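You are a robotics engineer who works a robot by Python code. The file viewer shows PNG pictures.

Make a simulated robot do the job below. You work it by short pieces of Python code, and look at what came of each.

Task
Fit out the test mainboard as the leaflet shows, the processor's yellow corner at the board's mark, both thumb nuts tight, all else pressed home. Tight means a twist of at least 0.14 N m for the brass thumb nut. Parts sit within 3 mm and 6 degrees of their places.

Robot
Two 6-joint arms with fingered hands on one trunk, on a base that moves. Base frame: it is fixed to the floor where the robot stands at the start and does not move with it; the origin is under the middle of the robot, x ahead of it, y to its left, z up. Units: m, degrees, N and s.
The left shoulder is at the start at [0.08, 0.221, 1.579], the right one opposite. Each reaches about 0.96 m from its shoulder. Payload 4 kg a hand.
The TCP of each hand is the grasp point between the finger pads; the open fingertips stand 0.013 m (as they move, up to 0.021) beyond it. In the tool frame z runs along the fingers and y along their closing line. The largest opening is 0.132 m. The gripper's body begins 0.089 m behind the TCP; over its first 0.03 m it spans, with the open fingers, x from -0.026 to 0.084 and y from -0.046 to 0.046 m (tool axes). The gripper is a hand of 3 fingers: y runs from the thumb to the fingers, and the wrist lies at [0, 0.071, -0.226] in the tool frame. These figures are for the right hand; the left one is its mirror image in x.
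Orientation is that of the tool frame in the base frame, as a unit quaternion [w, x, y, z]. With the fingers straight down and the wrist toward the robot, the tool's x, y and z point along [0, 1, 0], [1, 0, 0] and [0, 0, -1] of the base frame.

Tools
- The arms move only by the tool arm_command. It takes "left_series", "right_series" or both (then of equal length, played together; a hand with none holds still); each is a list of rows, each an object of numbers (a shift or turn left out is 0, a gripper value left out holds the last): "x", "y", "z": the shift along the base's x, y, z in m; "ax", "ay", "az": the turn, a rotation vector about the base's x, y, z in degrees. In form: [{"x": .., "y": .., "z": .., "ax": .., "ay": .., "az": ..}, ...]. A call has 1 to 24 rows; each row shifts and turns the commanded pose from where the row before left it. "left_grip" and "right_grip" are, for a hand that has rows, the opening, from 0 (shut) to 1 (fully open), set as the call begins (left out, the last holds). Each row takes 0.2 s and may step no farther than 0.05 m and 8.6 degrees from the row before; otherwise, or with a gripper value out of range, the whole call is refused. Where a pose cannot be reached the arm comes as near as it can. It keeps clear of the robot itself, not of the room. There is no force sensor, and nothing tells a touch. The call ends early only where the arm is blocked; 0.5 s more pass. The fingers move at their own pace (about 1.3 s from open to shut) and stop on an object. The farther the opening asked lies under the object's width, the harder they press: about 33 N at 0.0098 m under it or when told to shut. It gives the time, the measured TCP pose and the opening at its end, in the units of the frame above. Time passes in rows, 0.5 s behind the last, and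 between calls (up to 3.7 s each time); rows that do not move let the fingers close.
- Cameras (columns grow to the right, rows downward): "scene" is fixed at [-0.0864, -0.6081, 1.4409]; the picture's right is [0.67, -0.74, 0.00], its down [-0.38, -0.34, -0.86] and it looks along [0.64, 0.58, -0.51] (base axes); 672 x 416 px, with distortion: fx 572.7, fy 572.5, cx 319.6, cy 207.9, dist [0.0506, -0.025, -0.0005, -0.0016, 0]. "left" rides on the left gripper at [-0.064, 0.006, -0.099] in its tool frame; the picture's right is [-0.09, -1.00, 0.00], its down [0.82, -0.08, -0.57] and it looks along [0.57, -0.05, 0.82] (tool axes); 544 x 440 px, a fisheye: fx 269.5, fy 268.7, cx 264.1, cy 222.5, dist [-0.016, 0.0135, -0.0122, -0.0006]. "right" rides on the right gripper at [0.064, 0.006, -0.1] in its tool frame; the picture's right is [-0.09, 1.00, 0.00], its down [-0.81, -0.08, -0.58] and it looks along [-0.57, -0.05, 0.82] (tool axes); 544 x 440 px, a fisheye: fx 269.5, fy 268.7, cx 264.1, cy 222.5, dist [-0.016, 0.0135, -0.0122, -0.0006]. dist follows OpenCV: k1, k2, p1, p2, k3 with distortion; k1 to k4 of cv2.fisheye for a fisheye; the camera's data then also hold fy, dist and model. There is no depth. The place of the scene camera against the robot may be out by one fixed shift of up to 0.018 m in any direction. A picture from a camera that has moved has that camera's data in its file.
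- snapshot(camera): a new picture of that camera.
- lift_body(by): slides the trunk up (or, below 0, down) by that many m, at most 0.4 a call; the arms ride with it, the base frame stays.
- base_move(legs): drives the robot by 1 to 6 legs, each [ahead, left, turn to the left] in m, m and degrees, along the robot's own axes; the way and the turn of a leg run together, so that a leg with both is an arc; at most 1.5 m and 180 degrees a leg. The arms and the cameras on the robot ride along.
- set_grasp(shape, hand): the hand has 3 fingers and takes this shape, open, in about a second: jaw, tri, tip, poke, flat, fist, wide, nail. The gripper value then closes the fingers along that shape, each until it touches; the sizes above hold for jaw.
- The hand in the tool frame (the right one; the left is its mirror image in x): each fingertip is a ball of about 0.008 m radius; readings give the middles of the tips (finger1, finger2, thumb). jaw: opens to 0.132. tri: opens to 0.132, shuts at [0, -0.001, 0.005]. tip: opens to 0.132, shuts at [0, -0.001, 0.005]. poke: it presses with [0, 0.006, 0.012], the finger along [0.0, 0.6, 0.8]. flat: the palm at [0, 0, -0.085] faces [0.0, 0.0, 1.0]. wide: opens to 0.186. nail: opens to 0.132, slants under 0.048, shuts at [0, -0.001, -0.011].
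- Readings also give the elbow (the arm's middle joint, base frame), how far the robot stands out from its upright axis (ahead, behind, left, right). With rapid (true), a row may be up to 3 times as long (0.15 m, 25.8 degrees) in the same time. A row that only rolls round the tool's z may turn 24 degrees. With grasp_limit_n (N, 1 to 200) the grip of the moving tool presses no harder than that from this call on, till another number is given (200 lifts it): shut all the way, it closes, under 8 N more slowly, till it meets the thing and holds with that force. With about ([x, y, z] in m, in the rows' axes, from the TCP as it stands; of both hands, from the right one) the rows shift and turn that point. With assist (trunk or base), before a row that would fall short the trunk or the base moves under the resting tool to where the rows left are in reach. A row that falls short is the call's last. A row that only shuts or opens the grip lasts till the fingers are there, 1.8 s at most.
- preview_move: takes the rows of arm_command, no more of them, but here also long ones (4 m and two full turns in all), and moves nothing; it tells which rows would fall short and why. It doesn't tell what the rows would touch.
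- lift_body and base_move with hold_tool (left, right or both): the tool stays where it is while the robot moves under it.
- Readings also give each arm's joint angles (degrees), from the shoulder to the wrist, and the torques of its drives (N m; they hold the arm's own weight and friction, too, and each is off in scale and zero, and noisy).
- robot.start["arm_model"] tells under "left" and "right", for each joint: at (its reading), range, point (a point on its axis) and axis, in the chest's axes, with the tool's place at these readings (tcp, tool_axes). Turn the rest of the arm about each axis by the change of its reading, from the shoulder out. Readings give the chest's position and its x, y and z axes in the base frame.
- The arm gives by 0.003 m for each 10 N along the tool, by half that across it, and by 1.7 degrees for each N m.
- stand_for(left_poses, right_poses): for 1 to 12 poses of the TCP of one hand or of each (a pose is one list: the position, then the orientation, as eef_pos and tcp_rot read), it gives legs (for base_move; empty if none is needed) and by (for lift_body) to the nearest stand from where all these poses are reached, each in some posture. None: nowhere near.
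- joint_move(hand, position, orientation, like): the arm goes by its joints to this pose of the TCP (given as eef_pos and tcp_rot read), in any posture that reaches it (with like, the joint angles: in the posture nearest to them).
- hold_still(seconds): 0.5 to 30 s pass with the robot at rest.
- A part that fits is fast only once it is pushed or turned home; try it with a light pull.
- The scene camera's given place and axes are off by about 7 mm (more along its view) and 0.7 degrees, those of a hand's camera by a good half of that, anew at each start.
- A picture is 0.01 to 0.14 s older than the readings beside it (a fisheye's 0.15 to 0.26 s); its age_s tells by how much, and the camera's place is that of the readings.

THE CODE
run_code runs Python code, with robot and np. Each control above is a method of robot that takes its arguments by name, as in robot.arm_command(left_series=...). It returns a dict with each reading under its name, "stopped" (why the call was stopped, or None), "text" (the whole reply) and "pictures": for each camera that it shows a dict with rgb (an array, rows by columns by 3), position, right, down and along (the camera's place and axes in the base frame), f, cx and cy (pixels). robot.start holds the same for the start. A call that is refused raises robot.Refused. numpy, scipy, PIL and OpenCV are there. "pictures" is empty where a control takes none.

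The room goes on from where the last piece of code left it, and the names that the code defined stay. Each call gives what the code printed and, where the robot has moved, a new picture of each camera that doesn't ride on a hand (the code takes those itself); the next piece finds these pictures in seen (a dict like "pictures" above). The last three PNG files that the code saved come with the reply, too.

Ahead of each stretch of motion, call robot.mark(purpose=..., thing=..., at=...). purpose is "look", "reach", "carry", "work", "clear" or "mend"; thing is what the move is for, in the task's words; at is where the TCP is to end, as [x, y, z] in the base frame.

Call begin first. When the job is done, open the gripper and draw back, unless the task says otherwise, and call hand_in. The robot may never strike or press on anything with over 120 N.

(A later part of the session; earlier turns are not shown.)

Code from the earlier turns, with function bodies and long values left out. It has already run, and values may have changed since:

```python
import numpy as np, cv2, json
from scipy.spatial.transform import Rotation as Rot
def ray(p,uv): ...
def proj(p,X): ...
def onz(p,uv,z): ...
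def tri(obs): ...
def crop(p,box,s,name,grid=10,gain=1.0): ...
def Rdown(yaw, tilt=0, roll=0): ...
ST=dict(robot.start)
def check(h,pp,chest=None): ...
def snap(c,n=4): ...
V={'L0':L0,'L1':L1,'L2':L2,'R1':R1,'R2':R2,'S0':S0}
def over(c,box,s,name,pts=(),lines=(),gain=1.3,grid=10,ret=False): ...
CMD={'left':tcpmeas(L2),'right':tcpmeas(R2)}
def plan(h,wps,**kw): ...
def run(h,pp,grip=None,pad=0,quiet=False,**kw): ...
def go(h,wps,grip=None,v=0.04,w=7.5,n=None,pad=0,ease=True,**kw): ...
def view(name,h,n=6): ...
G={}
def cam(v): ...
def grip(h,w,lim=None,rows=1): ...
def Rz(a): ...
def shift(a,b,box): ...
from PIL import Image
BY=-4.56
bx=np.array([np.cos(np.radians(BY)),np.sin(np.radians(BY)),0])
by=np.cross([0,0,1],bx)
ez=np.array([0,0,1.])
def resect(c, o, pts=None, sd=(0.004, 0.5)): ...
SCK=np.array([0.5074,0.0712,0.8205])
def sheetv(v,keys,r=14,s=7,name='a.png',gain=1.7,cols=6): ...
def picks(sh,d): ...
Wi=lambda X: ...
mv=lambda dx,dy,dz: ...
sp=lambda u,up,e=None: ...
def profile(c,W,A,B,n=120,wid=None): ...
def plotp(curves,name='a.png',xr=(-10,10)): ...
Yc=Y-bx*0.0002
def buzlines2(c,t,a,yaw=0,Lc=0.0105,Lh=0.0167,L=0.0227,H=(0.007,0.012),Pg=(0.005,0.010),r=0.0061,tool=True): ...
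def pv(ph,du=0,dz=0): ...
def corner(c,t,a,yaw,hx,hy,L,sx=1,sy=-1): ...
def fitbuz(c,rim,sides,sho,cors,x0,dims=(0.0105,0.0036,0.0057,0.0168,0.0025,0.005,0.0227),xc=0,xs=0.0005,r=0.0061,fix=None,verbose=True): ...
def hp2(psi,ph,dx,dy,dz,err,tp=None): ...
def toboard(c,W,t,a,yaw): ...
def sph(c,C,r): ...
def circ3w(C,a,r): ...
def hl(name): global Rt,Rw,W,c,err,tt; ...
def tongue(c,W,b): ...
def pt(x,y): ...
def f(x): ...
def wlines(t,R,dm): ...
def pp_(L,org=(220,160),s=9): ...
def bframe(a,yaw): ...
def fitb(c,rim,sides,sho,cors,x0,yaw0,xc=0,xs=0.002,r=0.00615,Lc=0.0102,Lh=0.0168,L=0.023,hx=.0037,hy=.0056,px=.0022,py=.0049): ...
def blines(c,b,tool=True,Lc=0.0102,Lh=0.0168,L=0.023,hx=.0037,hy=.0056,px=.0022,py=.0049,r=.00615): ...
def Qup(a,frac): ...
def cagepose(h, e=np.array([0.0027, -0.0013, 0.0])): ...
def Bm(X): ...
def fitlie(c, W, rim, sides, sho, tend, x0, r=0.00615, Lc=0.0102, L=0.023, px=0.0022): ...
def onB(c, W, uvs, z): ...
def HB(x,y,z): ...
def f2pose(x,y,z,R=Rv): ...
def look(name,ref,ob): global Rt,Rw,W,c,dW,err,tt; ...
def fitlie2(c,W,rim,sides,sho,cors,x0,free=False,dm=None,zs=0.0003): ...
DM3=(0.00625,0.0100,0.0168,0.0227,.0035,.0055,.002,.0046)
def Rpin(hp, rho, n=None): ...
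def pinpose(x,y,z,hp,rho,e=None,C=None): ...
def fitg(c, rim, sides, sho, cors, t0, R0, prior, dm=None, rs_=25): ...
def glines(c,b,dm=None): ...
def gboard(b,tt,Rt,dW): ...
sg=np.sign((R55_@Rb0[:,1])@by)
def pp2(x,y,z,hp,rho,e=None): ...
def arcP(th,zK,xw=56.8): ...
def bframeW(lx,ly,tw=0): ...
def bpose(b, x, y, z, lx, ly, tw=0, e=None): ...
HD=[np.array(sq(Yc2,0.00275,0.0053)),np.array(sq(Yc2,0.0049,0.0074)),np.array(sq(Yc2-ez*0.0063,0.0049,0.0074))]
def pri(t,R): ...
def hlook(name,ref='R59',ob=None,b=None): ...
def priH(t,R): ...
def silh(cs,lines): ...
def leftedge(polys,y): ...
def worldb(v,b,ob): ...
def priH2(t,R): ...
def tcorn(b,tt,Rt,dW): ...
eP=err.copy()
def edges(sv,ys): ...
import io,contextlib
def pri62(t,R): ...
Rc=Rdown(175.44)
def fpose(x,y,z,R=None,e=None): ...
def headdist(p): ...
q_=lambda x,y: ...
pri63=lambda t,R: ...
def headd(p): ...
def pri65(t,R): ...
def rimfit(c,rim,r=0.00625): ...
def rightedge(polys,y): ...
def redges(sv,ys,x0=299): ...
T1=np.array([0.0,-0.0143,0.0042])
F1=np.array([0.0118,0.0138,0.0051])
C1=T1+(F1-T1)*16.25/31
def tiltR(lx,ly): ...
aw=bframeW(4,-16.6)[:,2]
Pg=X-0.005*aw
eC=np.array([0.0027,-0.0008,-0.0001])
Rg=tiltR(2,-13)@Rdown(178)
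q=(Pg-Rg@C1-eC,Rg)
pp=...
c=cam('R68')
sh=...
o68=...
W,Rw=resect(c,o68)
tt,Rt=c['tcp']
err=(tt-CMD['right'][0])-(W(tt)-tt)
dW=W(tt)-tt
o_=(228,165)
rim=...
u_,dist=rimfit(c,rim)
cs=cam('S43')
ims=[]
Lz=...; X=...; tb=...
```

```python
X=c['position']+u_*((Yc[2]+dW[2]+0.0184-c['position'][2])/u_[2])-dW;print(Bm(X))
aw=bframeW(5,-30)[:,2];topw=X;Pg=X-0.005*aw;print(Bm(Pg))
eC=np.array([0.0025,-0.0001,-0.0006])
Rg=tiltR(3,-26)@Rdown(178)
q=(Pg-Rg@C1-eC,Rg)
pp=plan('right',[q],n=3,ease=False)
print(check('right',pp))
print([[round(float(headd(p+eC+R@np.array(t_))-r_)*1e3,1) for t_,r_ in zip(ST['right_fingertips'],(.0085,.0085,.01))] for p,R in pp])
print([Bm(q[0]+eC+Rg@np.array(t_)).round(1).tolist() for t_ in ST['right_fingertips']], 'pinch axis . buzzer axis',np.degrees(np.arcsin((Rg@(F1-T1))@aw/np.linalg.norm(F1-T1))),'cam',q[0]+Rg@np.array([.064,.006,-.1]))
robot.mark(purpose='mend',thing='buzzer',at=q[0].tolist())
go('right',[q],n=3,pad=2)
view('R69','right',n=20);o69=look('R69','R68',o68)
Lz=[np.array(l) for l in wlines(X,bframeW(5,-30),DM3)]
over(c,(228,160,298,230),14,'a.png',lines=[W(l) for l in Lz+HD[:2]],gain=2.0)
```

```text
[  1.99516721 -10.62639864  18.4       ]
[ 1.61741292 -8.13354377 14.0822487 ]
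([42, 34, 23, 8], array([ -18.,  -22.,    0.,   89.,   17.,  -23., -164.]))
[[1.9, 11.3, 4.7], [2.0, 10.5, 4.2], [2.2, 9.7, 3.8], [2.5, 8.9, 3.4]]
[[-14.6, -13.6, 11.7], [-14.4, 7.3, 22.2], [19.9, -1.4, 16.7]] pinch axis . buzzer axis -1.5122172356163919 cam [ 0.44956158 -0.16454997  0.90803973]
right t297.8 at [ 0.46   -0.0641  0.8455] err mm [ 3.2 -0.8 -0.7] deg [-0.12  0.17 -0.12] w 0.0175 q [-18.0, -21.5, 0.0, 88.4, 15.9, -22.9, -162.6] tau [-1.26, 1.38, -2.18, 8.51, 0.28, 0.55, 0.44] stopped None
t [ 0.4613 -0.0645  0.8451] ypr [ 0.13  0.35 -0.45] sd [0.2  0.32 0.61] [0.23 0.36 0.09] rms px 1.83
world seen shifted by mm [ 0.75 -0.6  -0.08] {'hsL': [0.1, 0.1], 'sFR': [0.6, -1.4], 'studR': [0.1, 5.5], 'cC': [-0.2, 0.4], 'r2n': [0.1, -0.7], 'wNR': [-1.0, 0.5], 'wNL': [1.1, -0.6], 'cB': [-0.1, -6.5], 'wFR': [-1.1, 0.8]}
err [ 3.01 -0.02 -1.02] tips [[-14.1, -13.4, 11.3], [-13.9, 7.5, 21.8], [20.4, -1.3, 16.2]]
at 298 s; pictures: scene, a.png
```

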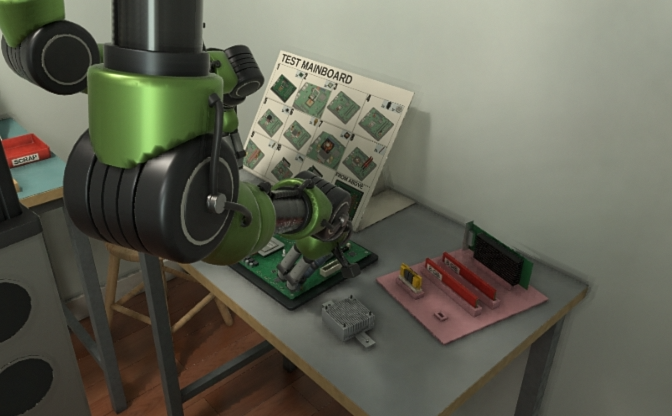

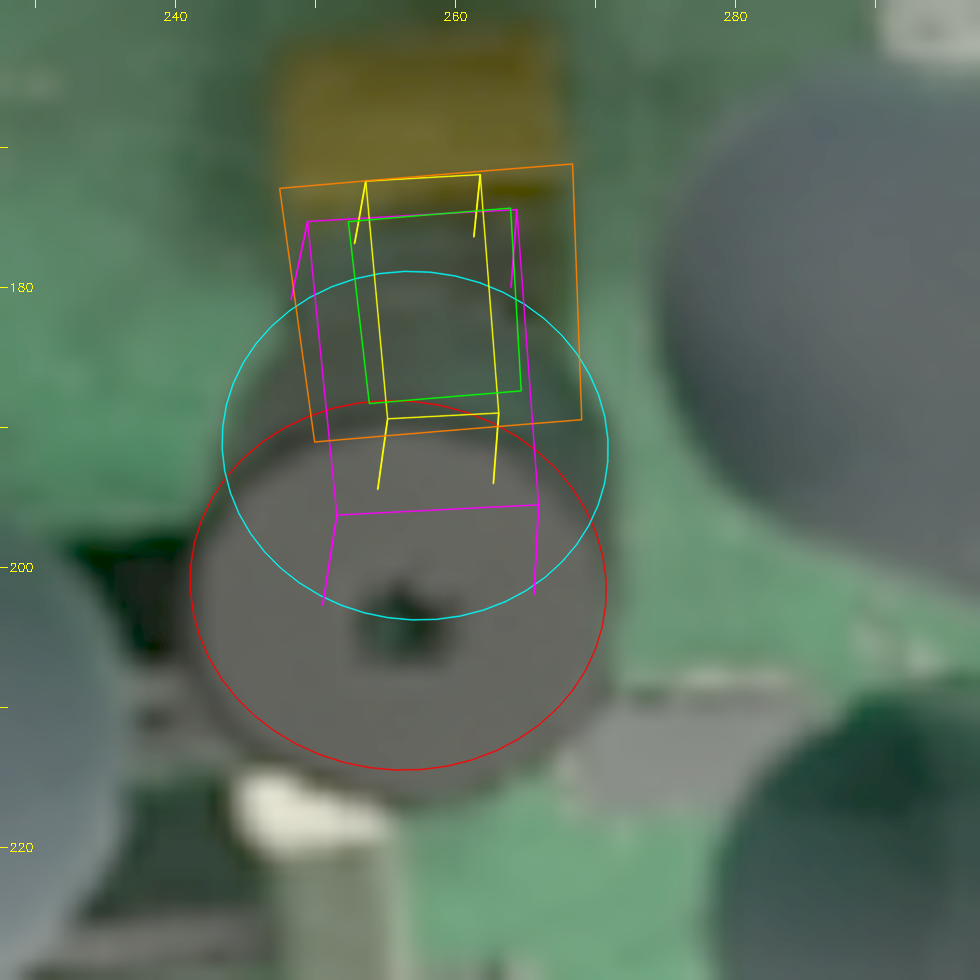

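```python
sh=sheetv('R69',['hsL','sNR','sFR','studR','studL','cC','r1n','r2n','wNR','wNL','cF','wFR'],r=12,s=10,name='c.png')
crop(c,(232,158,282,222),15,'b.png',gain=2.2)
```

```text
at 298 s; pictures: c.png, b.png
```

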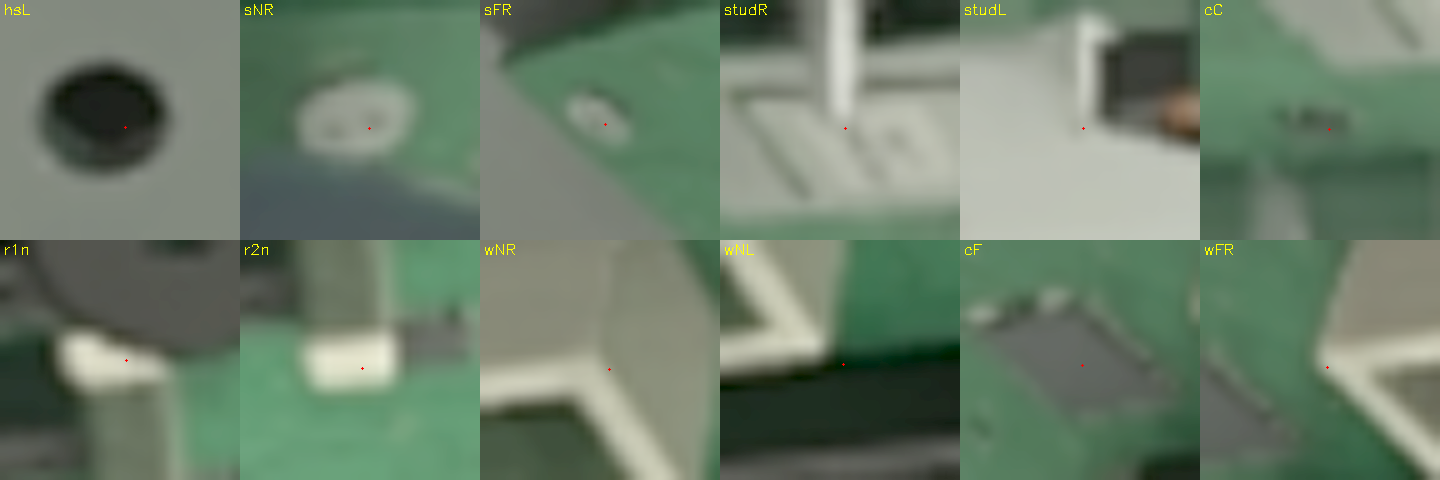

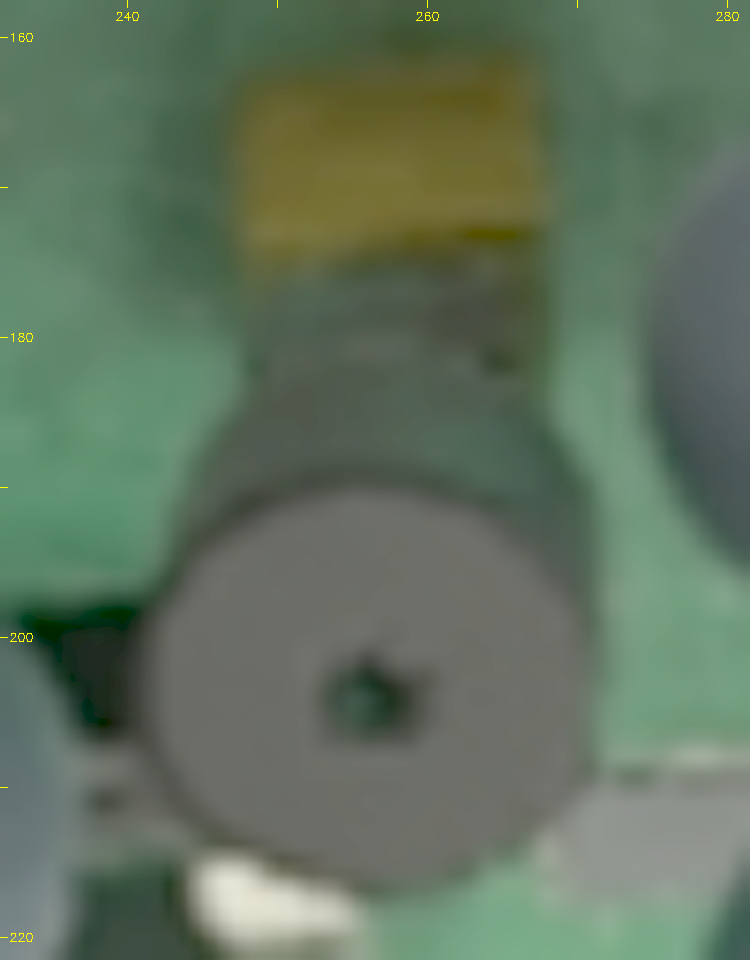

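```python
o69=picks(sh,{'hsL':(104,119),'sNR':(356,120),'sFR':(599,119),'studR':(838,116),'cC':(1316,121),'r2n':(350,364),'wNR':(601,360),'wNL':(829,357),'cF':(1078,356),'wFR':(1315,361)})
W,Rw=resect(c,o69); tt,Rt=c['tcp']; err=(tt-CMD['right'][0])-(W(tt)-tt); dW=W(tt)-tt; print(err*1e3)
def mapray(v,ob,uv):
    c_=cam(v)
    with contextlib.redirect_stdout(io.StringIO()): W_,R_=resect(c_,ob)
    t_=c_['tcp'][0];o=t_+R_.T@(c_['position']-W_(t_));return o,R_.T@ray(c_,[uv])[0]
def trir(rays):
    A=sum(np.eye(3)-np.outer(d,d) for o,d in rays);b=sum((np.eye(3)-np.outer(d,d))@o for o,d in rays);X=np.linalg.solve(A,b)
    return X,[round(float(np.linalg.norm(np.cross(X-o,d)))*1e3,2) for o,d in rays]
u68=rimfit(cam('R68'),rim)[0];p68=proj(cam('R68'),(cam('R68')['position']+u68)[None])[0];print(p68)
p69=pp_([(368,690)],(232,158),15)[0];print(p69)
X,res=trir([mapray('R68',o68,p68),mapray('R69',o69,p69)]);print(Bm(X),res)
cs=cam('S43');print(proj(cs,X[None]),'hole seen at 302.8,277.8')
o_=(232,158)
rim9=pp_([(135,690),(165,580),(250,505),(360,478),(480,505),(570,580),(602,690),(575,800),(490,870),(380,898),(260,865),(165,790)],o_,15)
sides=pp_([(205,470),(175,540),(598,520),(600,600)],o_,15);sho=pp_([(255,400),(320,362),(400,352),(480,368)],o_,15)
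Rb=bframeW(5,-30)
if (Rb[:,1]@by)*sg<0: Rb=Rb@np.diag([-1,-1,1.])
b69=fitg(c,rim9,sides,sho,[],Rt.T@(X+dW-tt),Rt.T@Rb,lambda t,R:[(Bm(tt+Rt@t-dW)[2]-Bm(X)[2])/0.7,(Rz(-BY)@Rt@R[:,1])[0]/0.03]);gboard(b69,tt,Rt,dW);print(tcorn(b69,tt,Rt,dW))
over(c,(232,158,282,222),15,'a.png',lines=glines(c,b69)+[W(l) for l in HD],gain=2.2)
```

```text
t [ 0.4612 -0.0642  0.8449] ypr [ 0.01  0.06 -0.19] sd [0.13 0.22 0.25] [0.13 0.13 0.1 ] rms px 0.24
world seen shifted by mm [ 0.67 -0.34 -0.28] {'hsL': [0.3, 0.1], 'sNR': [-0.1, -0.0], 'sFR': [0.0, -0.2], 'studR': [-0.3, 0.4], 'cC': [0.7, -0.0], 'r2n': [0.1, -0.4], 'wNR': [-0.6, 0.2], 'wNL': [0.1, -0.1], 'cF': [-0.3, 0.2], 'wFR': [0.2, -0.1]}
[ 3.07969237 -0.27896116 -0.8168081 ]
[252.81702899 191.06424932]
[256.06666667 203.53333333]
[  1.98609355 -12.44174502  20.58982831] [0.07, 0.07]
[[302.68264593 278.00817225]] hole seen at 302.8,277.8
TOOL top [ 7.4  1.1 -4. ] foot [ 4.5  1.9 18.5] axis [ 0.13 -0.04 -0.99] wide [-0.99 -0.02 -0.13] rms 0.45 sd [0.45 0.11 0.71] [1.4 1.  1.5]
BOARD top [  2.  -13.2  21.2] foot [ 0.  -0.9  2.2] lean x 6.0 y -33.0; wide axis heading 89.9 slope 33.1
[[2.0, 3.1, 4.6], [2.0, -4.6, -0.4], [-2.0, 2.9, 4.9], [-2.0, -4.8, -0.1]]
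at 298 s; pictures: a.png
```

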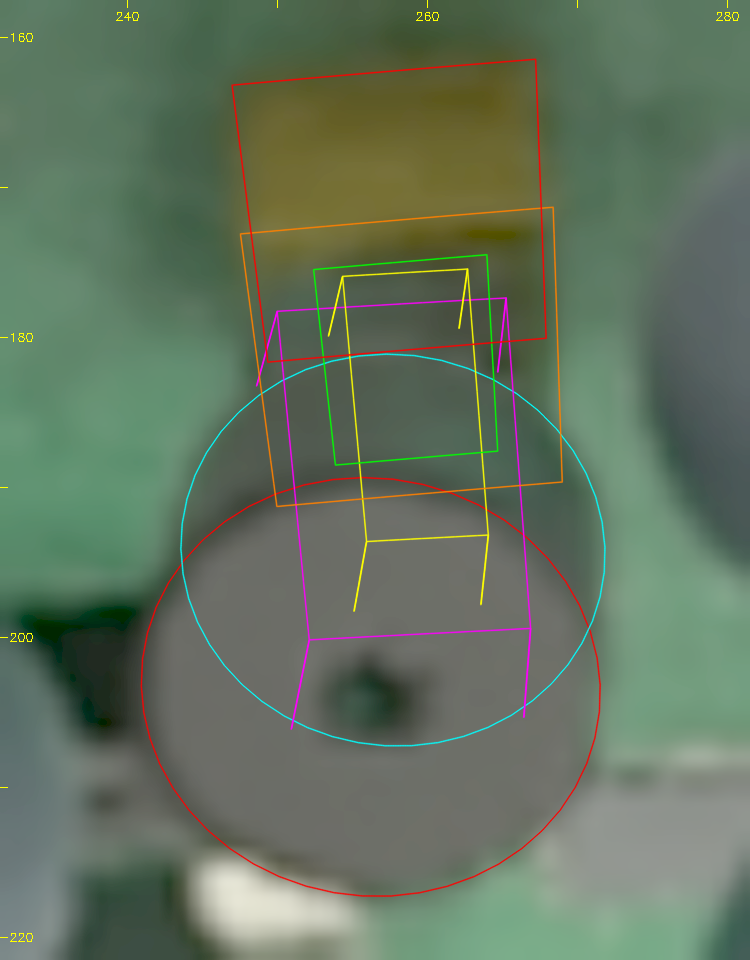

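```python
c68=cam('R68');W68,_=resect(c68,o68)
ims=[]
for th,s_ in ((27,4.4),(30,4.85),(33,5.3),(33,3.0)):
    t_=np.radians(th);a2=np.array([-np.sin(t_),np.cos(t_)]);e2=np.array([np.cos(t_),np.sin(t_)])
    tp2=np.array([-5.1,0])+4.6*e2+(22.7-s_)*a2;Xa=HB(2.0,*tp2)
    print(th,s_,tp2.round(1),'R68',(proj(c68,W68(Xa)[None])[0]-p68).round(1),'R69',(proj(c,W(Xa)[None])[0]-p69).round(1),'scene',proj(cs,Xa[None])[0].round(1))
    Lz=[np.array(l) for l in wlines(Xa,bframeW(5.5,-th),DM3)]
    ims.append(np.vstack([over(c,(236,158,278,222),8,'a.png',lines=[W(l) for l in Lz],gain=2.2),over(c68,(234,158,276,210),8,'a.png',lines=[W68(l) for l in Lz],gain=2.2)]))
Image.fromarray(np.hstack(ims)).save('a.png')
V['S44']=snap('scene',30); G['dv_S44']=G['dv_S0']
for s in ('S43','S44'): crop(cam(s),(290,266,316,292),26,'b.png',gain=2.4);ims.append(np.array(Image.open('b.png')))
Image.fromarray(np.hstack(ims[-2:])).save('b.png')
```

```text
t [ 0.4606 -0.0576  0.8448] ypr [ 0.   -0.05  0.53] sd [0.13 0.19 0.27] [0.13 0.14 0.09] rms px 0.19
world seen shifted by mm [ 0.73  0.39 -0.36] {'hsL': [0.2, 0.1], 'sFR': [0.0, -0.3], 'studR': [-0.1, 0.1], 'cC': [0.3, 0.0], 'r1n': [-0.1, -0.2], 'r2n': [-0.2, -0.3], 'wNR': [0.1, 0.3], 'wNL': [-0.2, 0.1], 'cF': [-0.1, -0.1], 'cB': [0.5, -0.1], 'wFR': [-0.2, 0.2]}
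27 4.4 [-9.3 18.4] R68 [0.2 2.2] R69 [ 0.2 -0.3] scene [301.5 278.2]
30 4.85 [-10.   17.8] R68 [ 0.  -0.1] R69 [ 0.  -2.5] scene [301.8 278.7]
33 5.3 [-10.7  17.1] R68 [-0.1 -2.3] R69 [-0.2 -4.7] scene [302.  279.2]
33 3.0 [-12.  19.] R68 [-0.2 -1.6] R69 [-0.  -2.5] scene [302.5 278.6]
at 298 s; pictures: a.png, b.png
```

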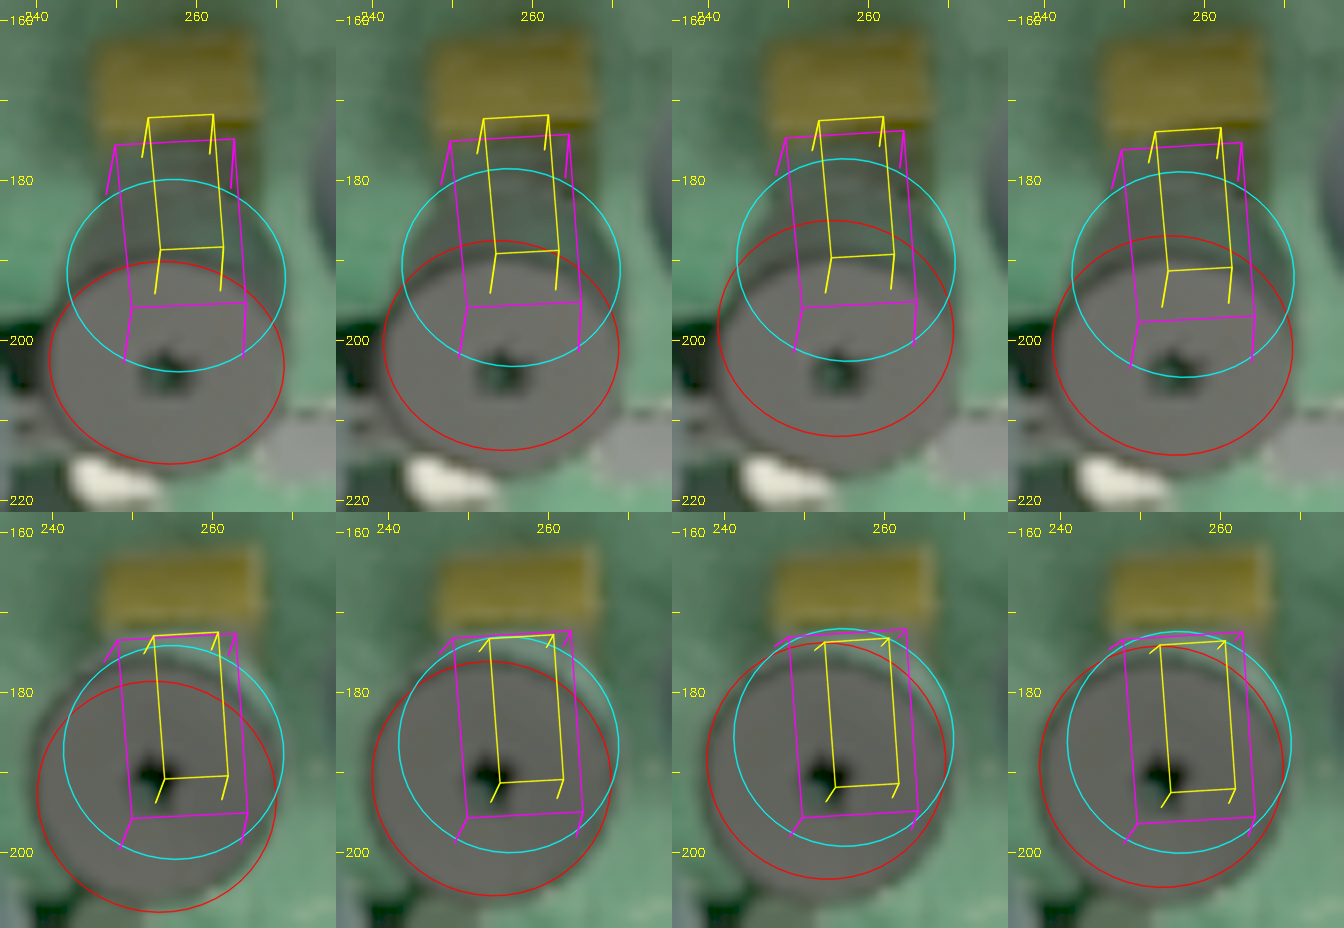

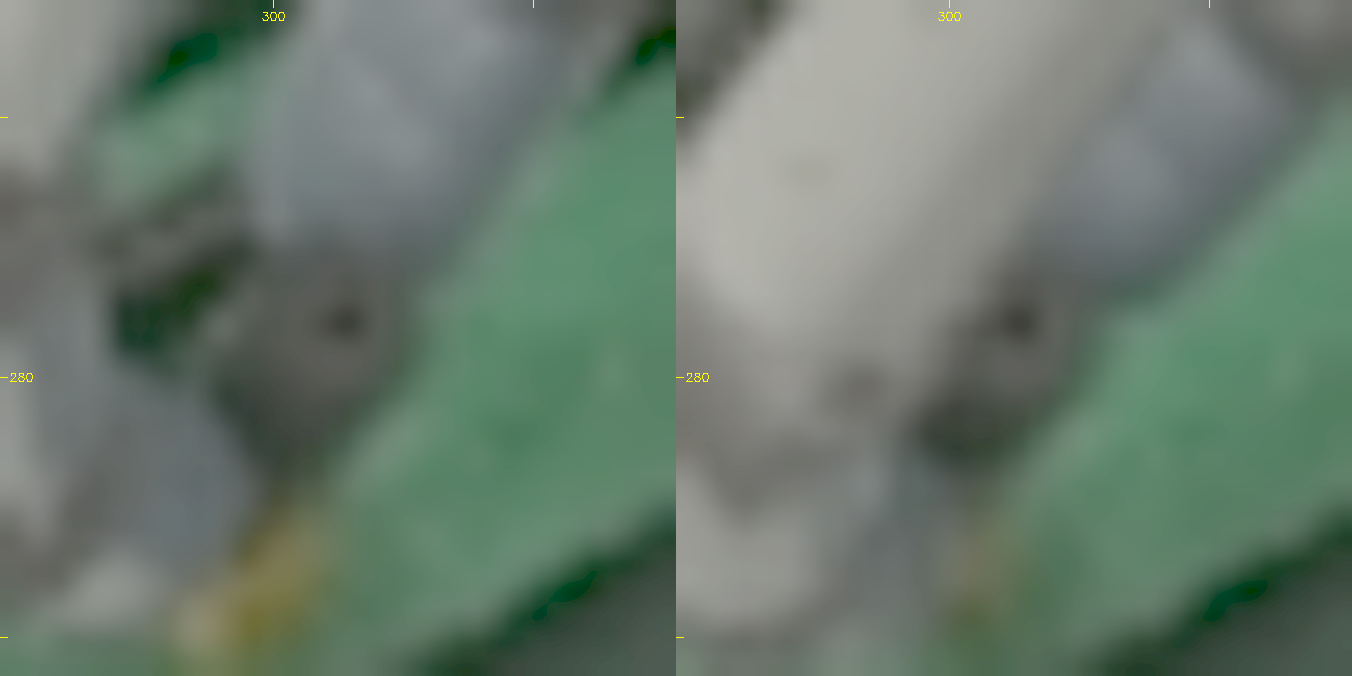

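```python
import inspect
def Bd(x,y,z): return SCK+Rz(BY)@np.array([x,y,z])/1e3
def toB(X): return (((np.atleast_2d(X)-SCK)@Rz(BY))*1e3).round(1)
print(DM3,T1,F1,C1,headd,eP)
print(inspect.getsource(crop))
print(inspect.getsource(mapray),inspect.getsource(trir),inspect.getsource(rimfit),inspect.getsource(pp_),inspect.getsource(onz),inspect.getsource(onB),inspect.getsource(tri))
c=cam('R69');uv=proj(c,HB(0,-5,8)[None])[0];print(uv)
x0,y0=int(uv[0])-70,int(uv[1])-60
crop(c,(x0,y0,x0+140,y0+120),7,'a.png',gain=1.6)
cs=cam('S44');uv=proj(cs,HB(0,-5,8)[None])[0];print(uv)
x0,y0=int(uv[0])-40,int(uv[1])-35
crop(cs,(x0,y0,x0+80,y0+70),11,'b.png',gain=1.4)
Image.fromarray(V['R69']['rgb']).save('c.png')
```

```text
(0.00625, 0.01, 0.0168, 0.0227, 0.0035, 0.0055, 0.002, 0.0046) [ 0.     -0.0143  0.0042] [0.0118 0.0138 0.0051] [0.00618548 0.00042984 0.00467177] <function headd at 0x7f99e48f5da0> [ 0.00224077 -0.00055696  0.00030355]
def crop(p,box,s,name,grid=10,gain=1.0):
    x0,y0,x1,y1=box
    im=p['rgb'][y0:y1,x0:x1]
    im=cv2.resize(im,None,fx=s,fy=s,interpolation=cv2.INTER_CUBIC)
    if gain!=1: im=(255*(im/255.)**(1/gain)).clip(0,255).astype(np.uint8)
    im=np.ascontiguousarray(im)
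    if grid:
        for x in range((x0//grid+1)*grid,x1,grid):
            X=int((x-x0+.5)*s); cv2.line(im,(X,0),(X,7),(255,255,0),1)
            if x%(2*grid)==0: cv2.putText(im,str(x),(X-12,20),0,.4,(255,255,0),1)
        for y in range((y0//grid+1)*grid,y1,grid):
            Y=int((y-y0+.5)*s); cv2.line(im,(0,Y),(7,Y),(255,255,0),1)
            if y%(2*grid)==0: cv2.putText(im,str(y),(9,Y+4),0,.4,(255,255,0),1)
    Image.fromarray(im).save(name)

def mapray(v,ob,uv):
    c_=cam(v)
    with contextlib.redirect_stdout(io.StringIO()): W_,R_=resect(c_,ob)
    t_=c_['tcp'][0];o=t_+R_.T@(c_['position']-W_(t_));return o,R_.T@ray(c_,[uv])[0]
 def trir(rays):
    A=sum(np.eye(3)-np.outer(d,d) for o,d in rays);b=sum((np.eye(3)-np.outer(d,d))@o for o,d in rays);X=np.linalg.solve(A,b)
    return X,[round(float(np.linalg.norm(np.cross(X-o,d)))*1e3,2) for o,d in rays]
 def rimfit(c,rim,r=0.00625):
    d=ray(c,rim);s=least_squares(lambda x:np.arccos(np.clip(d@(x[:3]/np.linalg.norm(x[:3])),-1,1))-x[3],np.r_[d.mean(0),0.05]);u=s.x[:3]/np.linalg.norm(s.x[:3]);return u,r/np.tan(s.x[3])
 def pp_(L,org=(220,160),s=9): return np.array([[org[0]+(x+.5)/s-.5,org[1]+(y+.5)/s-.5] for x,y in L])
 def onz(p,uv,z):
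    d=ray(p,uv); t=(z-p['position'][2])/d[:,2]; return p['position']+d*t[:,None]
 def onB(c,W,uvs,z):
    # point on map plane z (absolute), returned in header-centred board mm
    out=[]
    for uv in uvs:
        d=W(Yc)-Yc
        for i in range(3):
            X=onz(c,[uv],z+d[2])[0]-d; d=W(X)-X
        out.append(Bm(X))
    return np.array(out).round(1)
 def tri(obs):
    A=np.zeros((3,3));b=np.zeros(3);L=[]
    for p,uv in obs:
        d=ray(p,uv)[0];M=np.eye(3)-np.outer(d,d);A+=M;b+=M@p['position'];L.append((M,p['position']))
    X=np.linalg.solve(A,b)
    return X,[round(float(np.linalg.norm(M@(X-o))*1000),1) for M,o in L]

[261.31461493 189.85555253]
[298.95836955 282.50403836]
at 298 s; pictures: a.png, b.png, c.png
```

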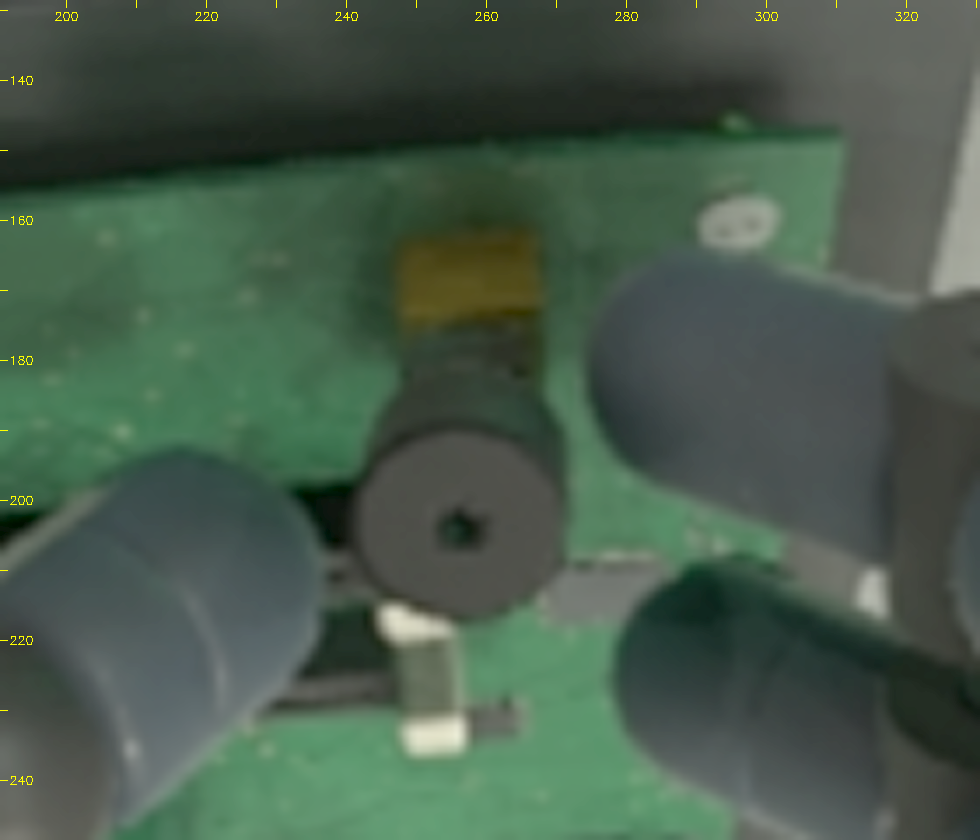

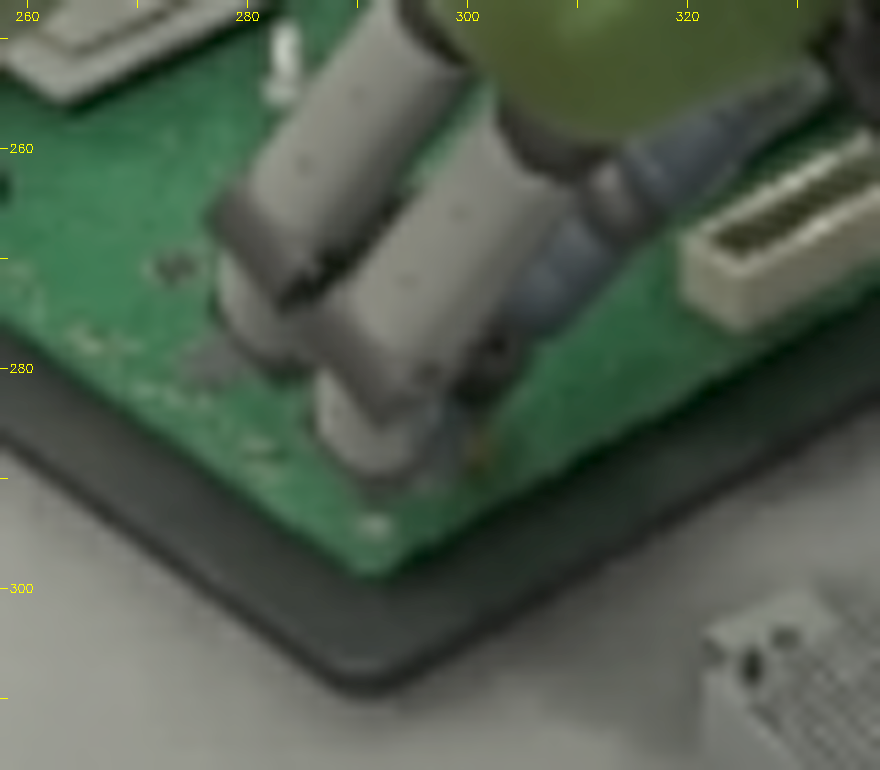

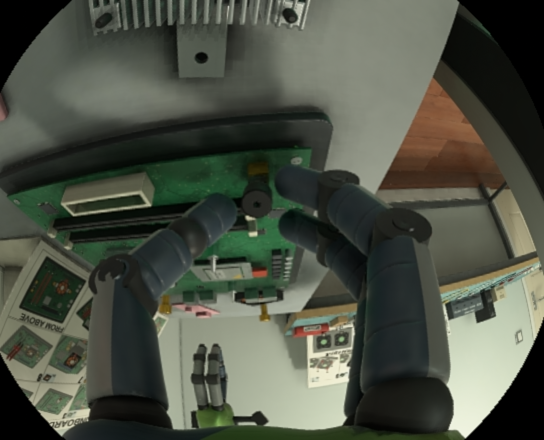

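```python
print(list(V.keys()))
res=[]
for k in V:
    try: c_=cam(k)
    except Exception as e: continue
    X=np.array([0.72,0.12,0.9]);d=X-c_['position']
    if d@c_['along']<=0: continue
    uv=proj(c_,X[None])[0];H,Wd=c_['rgb'].shape[:2]
    if 20<uv[0]<Wd-20 and 20<uv[1]<H-20: res.append((round(np.linalg.norm(d)/c_['f']*1e3,2),k,uv.round().tolist()))
print(sorted(res)[:25])
Image.fromarray(cv2.resize(V['S44']['rgb'],None,fx=2,fy=2,interpolation=cv2.INTER_CUBIC)).save('a.png')
```

```text
['L0', 'L1', 'L2', 'R1', 'R2', 'S0', 'L3', 'L4', 'L5c', 'L6', 'L7', 'L8', 'L9', 'L10', 'L11', 'L12', 'L13', 'L14', 'L15', 'L16', 'L17', 'L18', 'L19', 'L20', 'L21', 'L22', 'L23', 'L24', 'L25', 'L26', 'L27', 'L28', 'L29', 'L30', 'L31', 'L32', 'L33', 'L34', 'L35', 'L36', 'L37', 'L38', 'L39', 'L40', 'L41', 'L42', 'L43', 'L44', 'L45', 'L46', 'L47', 'L48', 'R3', 'S1', 'L49', 'L50', 'L51', 'L52', 'L53', 'L54', 'L55', 'S2', 'L56', 'L57', 'L58', 'L59', 'L60', 'L61', 'L62', 'L63', 'L64', 'L65', 'L66', 'L67', 'L68', 'L69', 'L70', 'L71', 'L72', 'L73', 'L74', 'R4', 'S3', 'R5', 'R6', 'S4', 'R7', 'S5', 'R8', 'S6', 'R9', 'R10', 'S7', 'R11', 'R12', 'S8', 'R13', 'S9', 'R14', 'S10', 'R15', 'S11', 'L75', 'R16', 'S12', 'R17', 'S13', 'R18', 'S14', 'R19', 'S15', 'R20', 'S16', 'R21', 'R22', 'R23', 'R24', 'R25', 'R26', 'R27', 'R28', 'R29', 'R30', 'R31', 'S17', 'R32', 'S18', 'R33', 'S19', 'R34', 'S20', 'R35', 'R36', 'R37', 'S21', 'R38', 'S22', 'R39', 'S23', 'R40', 'S24', 'R41', 'S25', 'R42', 'S26', 'R43', 'S27', 'R44', 'S28', 'R45', 'S29', 'R46', 'R47', 'R48', 'S30', 'L76', 'R49', 'S31', 'R50', 'R51', 'R52', 'S32', 'R53', 'R54', 'R55', 'R56', 'S33', 'R57', 'R58', 'S34', 'R59', 'S35', 'R60', 'S36', 'R61', 'S37', 'R62', 'S38', 'R63', 'S39', 'R64', 'R65', 'S40', 'R66', 'S41', 'R67', 'S42', 'R68', 'S43', 'R69',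 'S44']
[(np.float64(0.73), 'L66', [395.0, 409.0]), (np.float64(0.77), 'L67', [350.0, 357.0]), (np.float64(0.78), 'L69', [320.0, 393.0]), (np.float64(0.79), 'L68', [318.0, 384.0]), (np.float64(0.79), 'L70', [316.0, 384.0]), (np.float64(0.89), 'L74', [37.0, 353.0]), (np.float64(0.9), 'L0', [368.0, 36.0]), (np.float64(0.9), 'L75', [37.0, 354.0]), (np.float64(1.0), 'L3', [42.0, 326.0]), (np.float64(1.0), 'L76', [64.0, 344.0]), (np.float64(1.01), 'L2', [231.0, 218.0]), (np.float64(1.11), 'R27', [159.0, 372.0]), (np.float64(1.12), 'R28', [141.0, 383.0]), (np.float64(1.13), 'R29', [138.0, 378.0]), (np.float64(1.14), 'L41', [83.0, 194.0]), (np.float64(1.14), 'L42', [83.0, 194.0]), (np.float64(1.14), 'L43', [77.0, 200.0]), (np.float64(1.14), 'R30', [137.0, 377.0]), (np.float64(1.15), 'L44', [82.0, 200.0]), (np.float64(1.22), 'L45', [77.0, 192.0]), (np.float64(1.33), 'R49', [148.0, 414.0]), (np.float64(1.35), 'R65', [70.0, 405.0]), (np.float64(1.35), 'R66', [72.0, 405.0]), (np.float64(1.36), 'R12', [449.0, 397.0]), (np.float64(1.36), 'R13', [449.0, 399.0])]
at 298 s; pictures: a.png
```

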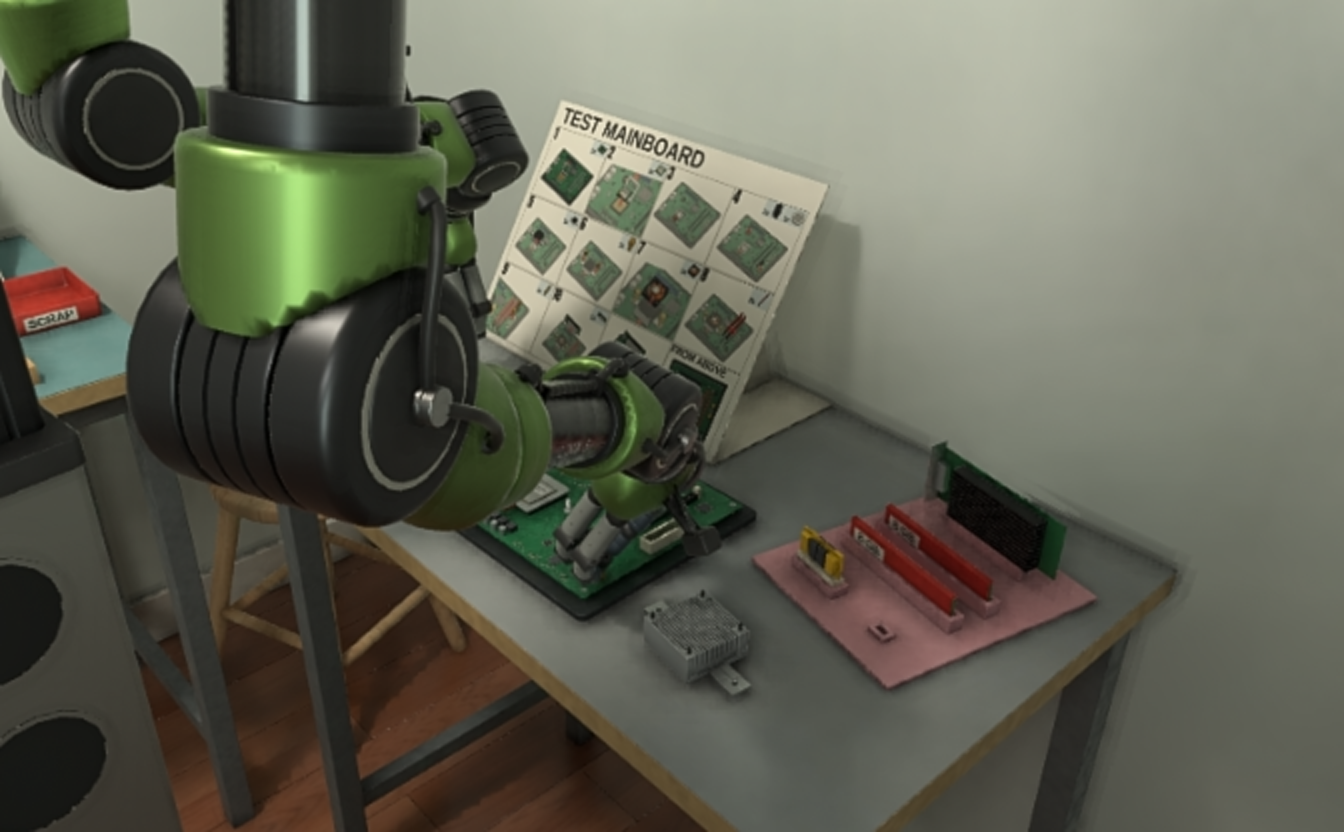

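```python
Image.fromarray(cv2.resize(V['L0']['rgb'],None,fx=2,fy=2,interpolation=cv2.INTER_CUBIC)).save('a.png')
Image.fromarray(cv2.resize(V['L2']['rgb'],None,fx=2,fy=2,interpolation=cv2.INTER_CUBIC)).save('b.png')
crop(V['S44'],(345,85,420,150),13,'c.png',gain=1.2)
```

```text
at 298 s; pictures: a.png, b.png, c.png
```

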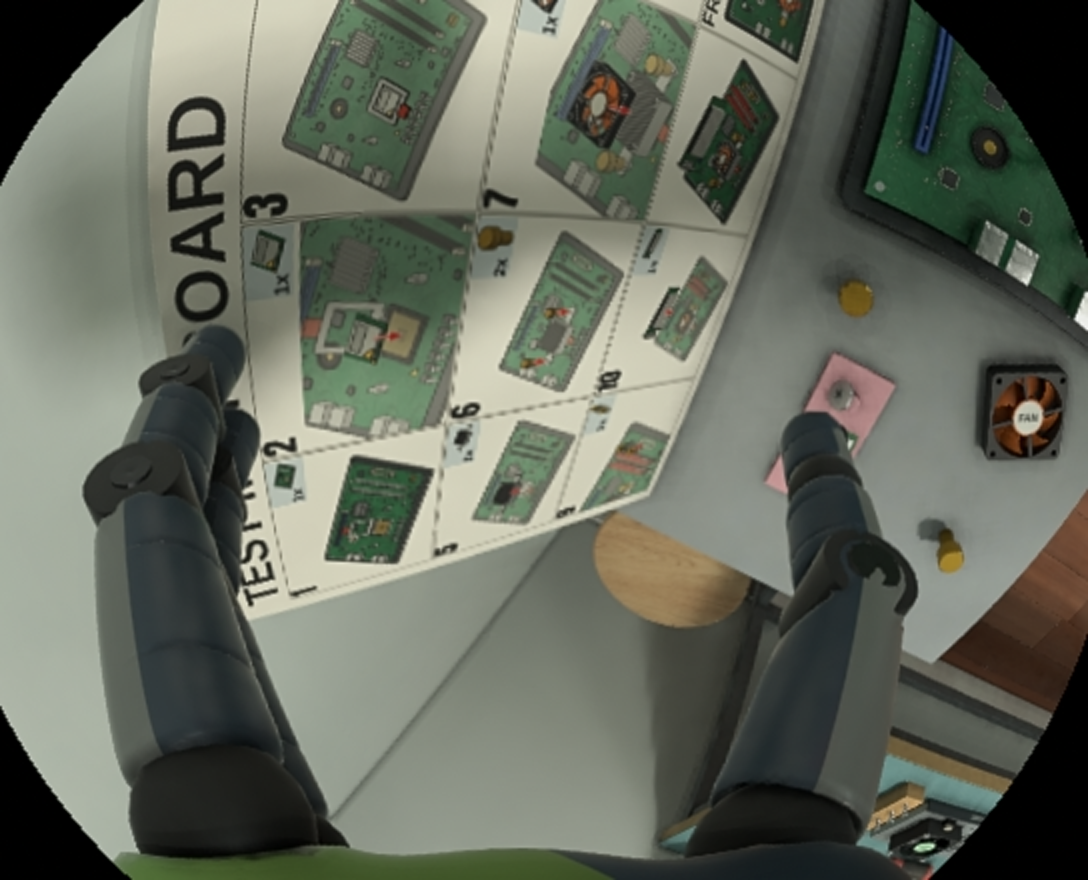

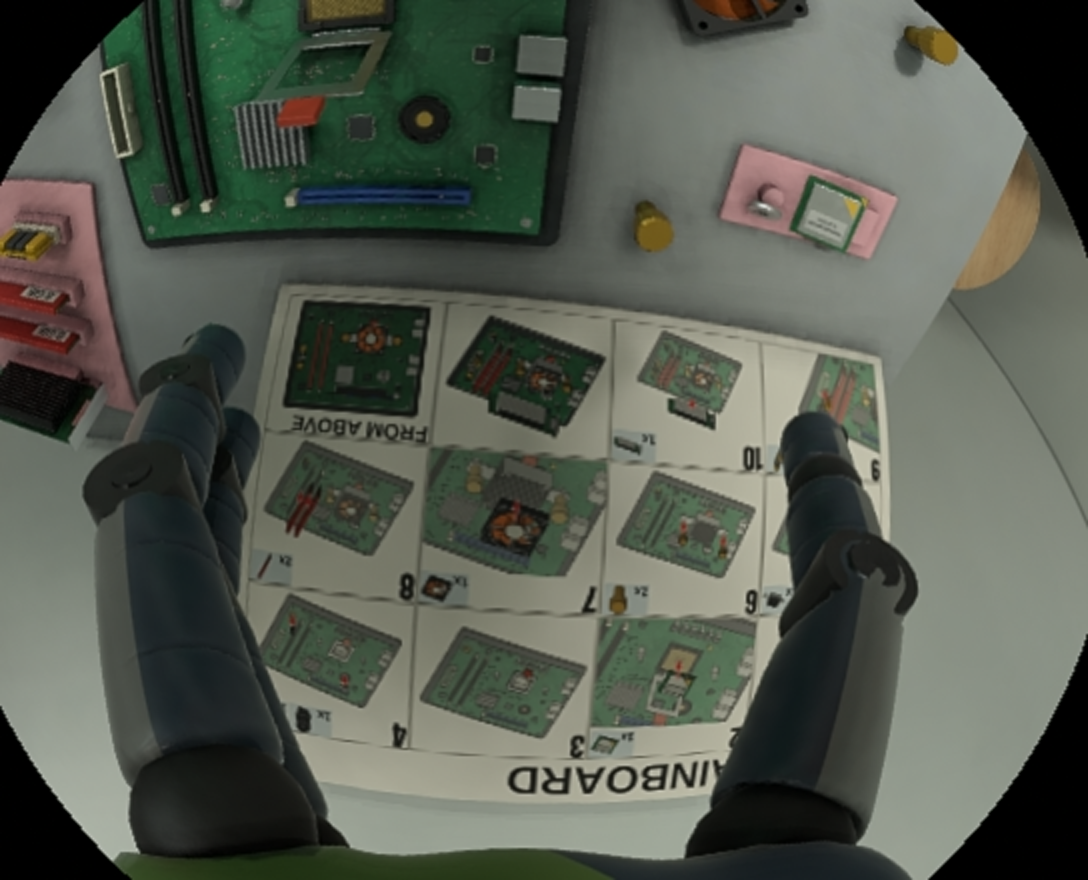

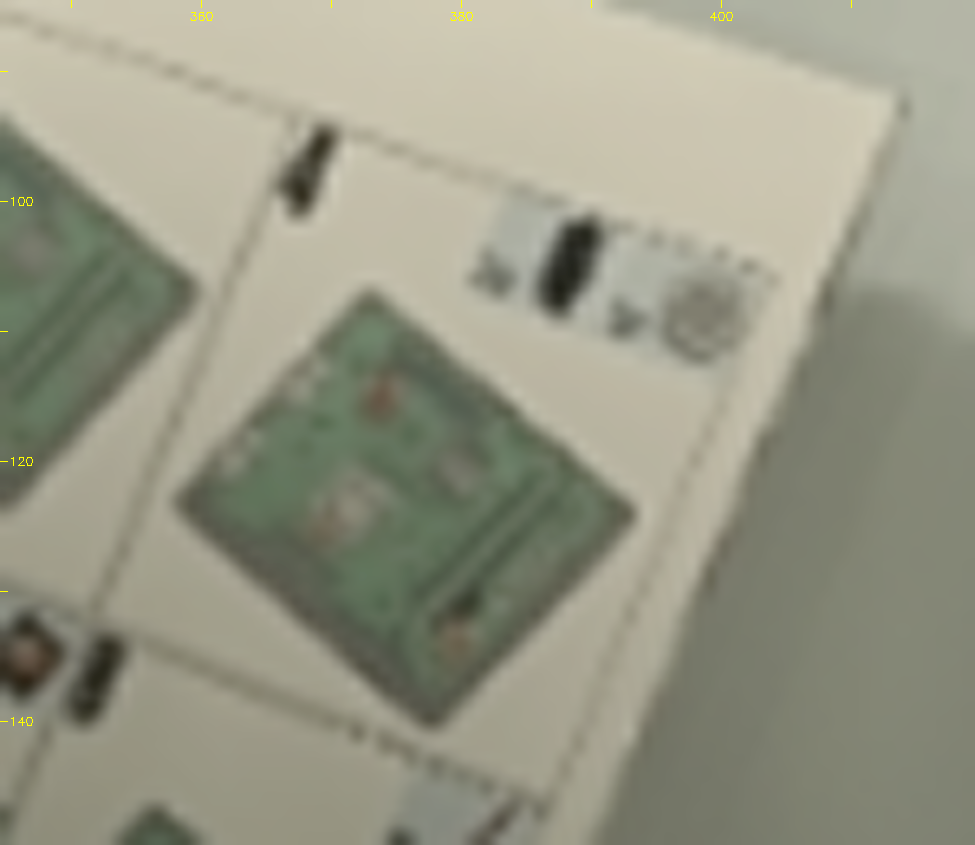

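```python
robot.mark(purpose='mend',thing='buzzer',at=[round(float(a),4) for a in mv(-0.5,-1.2,1.8)[0]])
go('right',[mv(-0.6,-1.3,1.8)],n=1,pad=0)
grip('right',0.008,lim=7,rows=4)
o70=look('R70','R69',o69)
V['S45']=snap('scene',20); G['dv_S45']=G['dv_S0']
uv=proj(c,HB(0,-5,8)[None])[0]
x0,y0=int(uv[0])-70,int(uv[1])-60
crop(c,(x0,y0,x0+140,y0+120),7,'a.png',gain=1.6);print(x0,y0)
```

```text
right t298.4 at [ 0.4573 -0.0646  0.8473] err mm [ 1.2 -0.1 -0.7] deg [-0.12  0.17 -0.12] w 0.0175 q [-17.7, -21.8, 0.0, 88.8, 16.2, -23.2, -163.1] tau [-0.6, 1.33, -2.47, 9.04, 0.58, 0.69, 0.4] stopped None
right t300.2 w 0.0083 tips [[0.0115, 0.0119, 0.0054], [-0.0117, 0.0075, 0.0038], [-0.0002, -0.0111, 0.0036]] at [0.4572, -0.0647, 0.8474] stopped None
t [ 0.4581 -0.0649  0.8483] ypr [ 0.02  0.01 -0.15] sd [0.13 0.23 0.27] [0.13 0.13 0.09] rms px 0.18
world seen shifted by mm [-0.28  0.02  0.29] {'hsL': [0.1, 0.3], 'sNR': [0.2, -0.2], 'sFR': [-0.0, -0.0], 'studR': [-0.3, 0.2], 'cC': [0.1, 0.1], 'r2n': [0.1, -0.3], 'wNR': [-0.5, 0.2], 'wNL': [-0.1, -0.1], 'wFR': [0.2, -0.1]}
err [ 2.56 -0.4  -0.35] tips [[-10.3, -14.8, 13.5], [-6.5, 5.6, 25.0], [12.4, -3.9, 19.5]]
186 126
at 300 s; pictures: scene, a.png
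```

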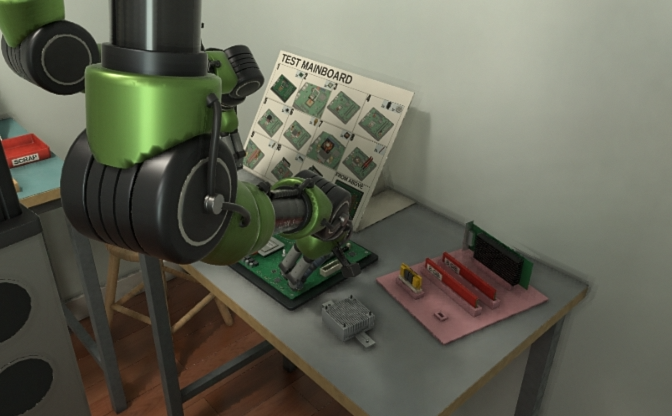

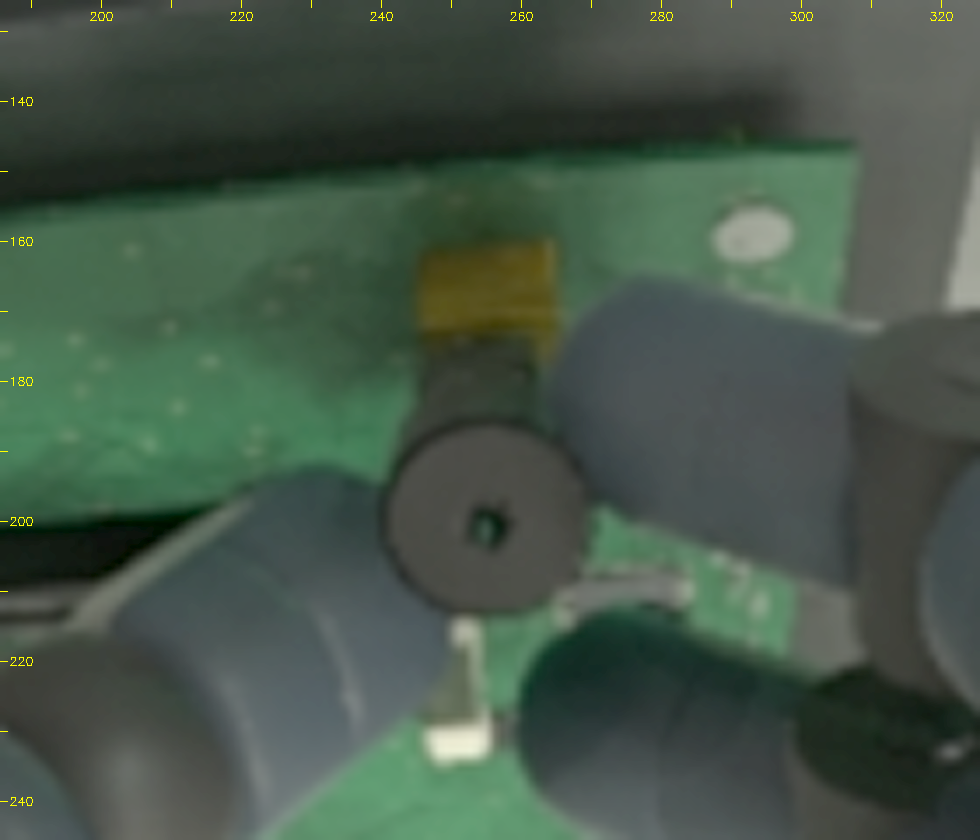

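```python
view('R71','right');c1=cam('R71')
print(shift(V['R70'],V['R71'],(235,180,275,220)), V['R71']['st']['right_fingertips'])
crop(c1,(215,150,305,235),11,'a.png',gain=2.2)
cs=cam('S45');uv=proj(cs,HB(0,-5,8)[None])[0]
x0,y0=int(uv[0])-30,int(uv[1])-30
crop(cs,(x0,y0,x0+60,y0+55),15,'b.png',gain=1.8)
crop(cam('R69'),(215,150,305,235),11,'c.png',gain=2.2)
```

```text
(array([-0.01,  0.01], dtype=float32), 1.0) [[0.0115, 0.0119, 0.0054], [-0.0117, 0.0075, 0.0038], [-0.0002, -0.0111, 0.0036]]
at 300 s; pictures: a.png, b.png, c.png
```

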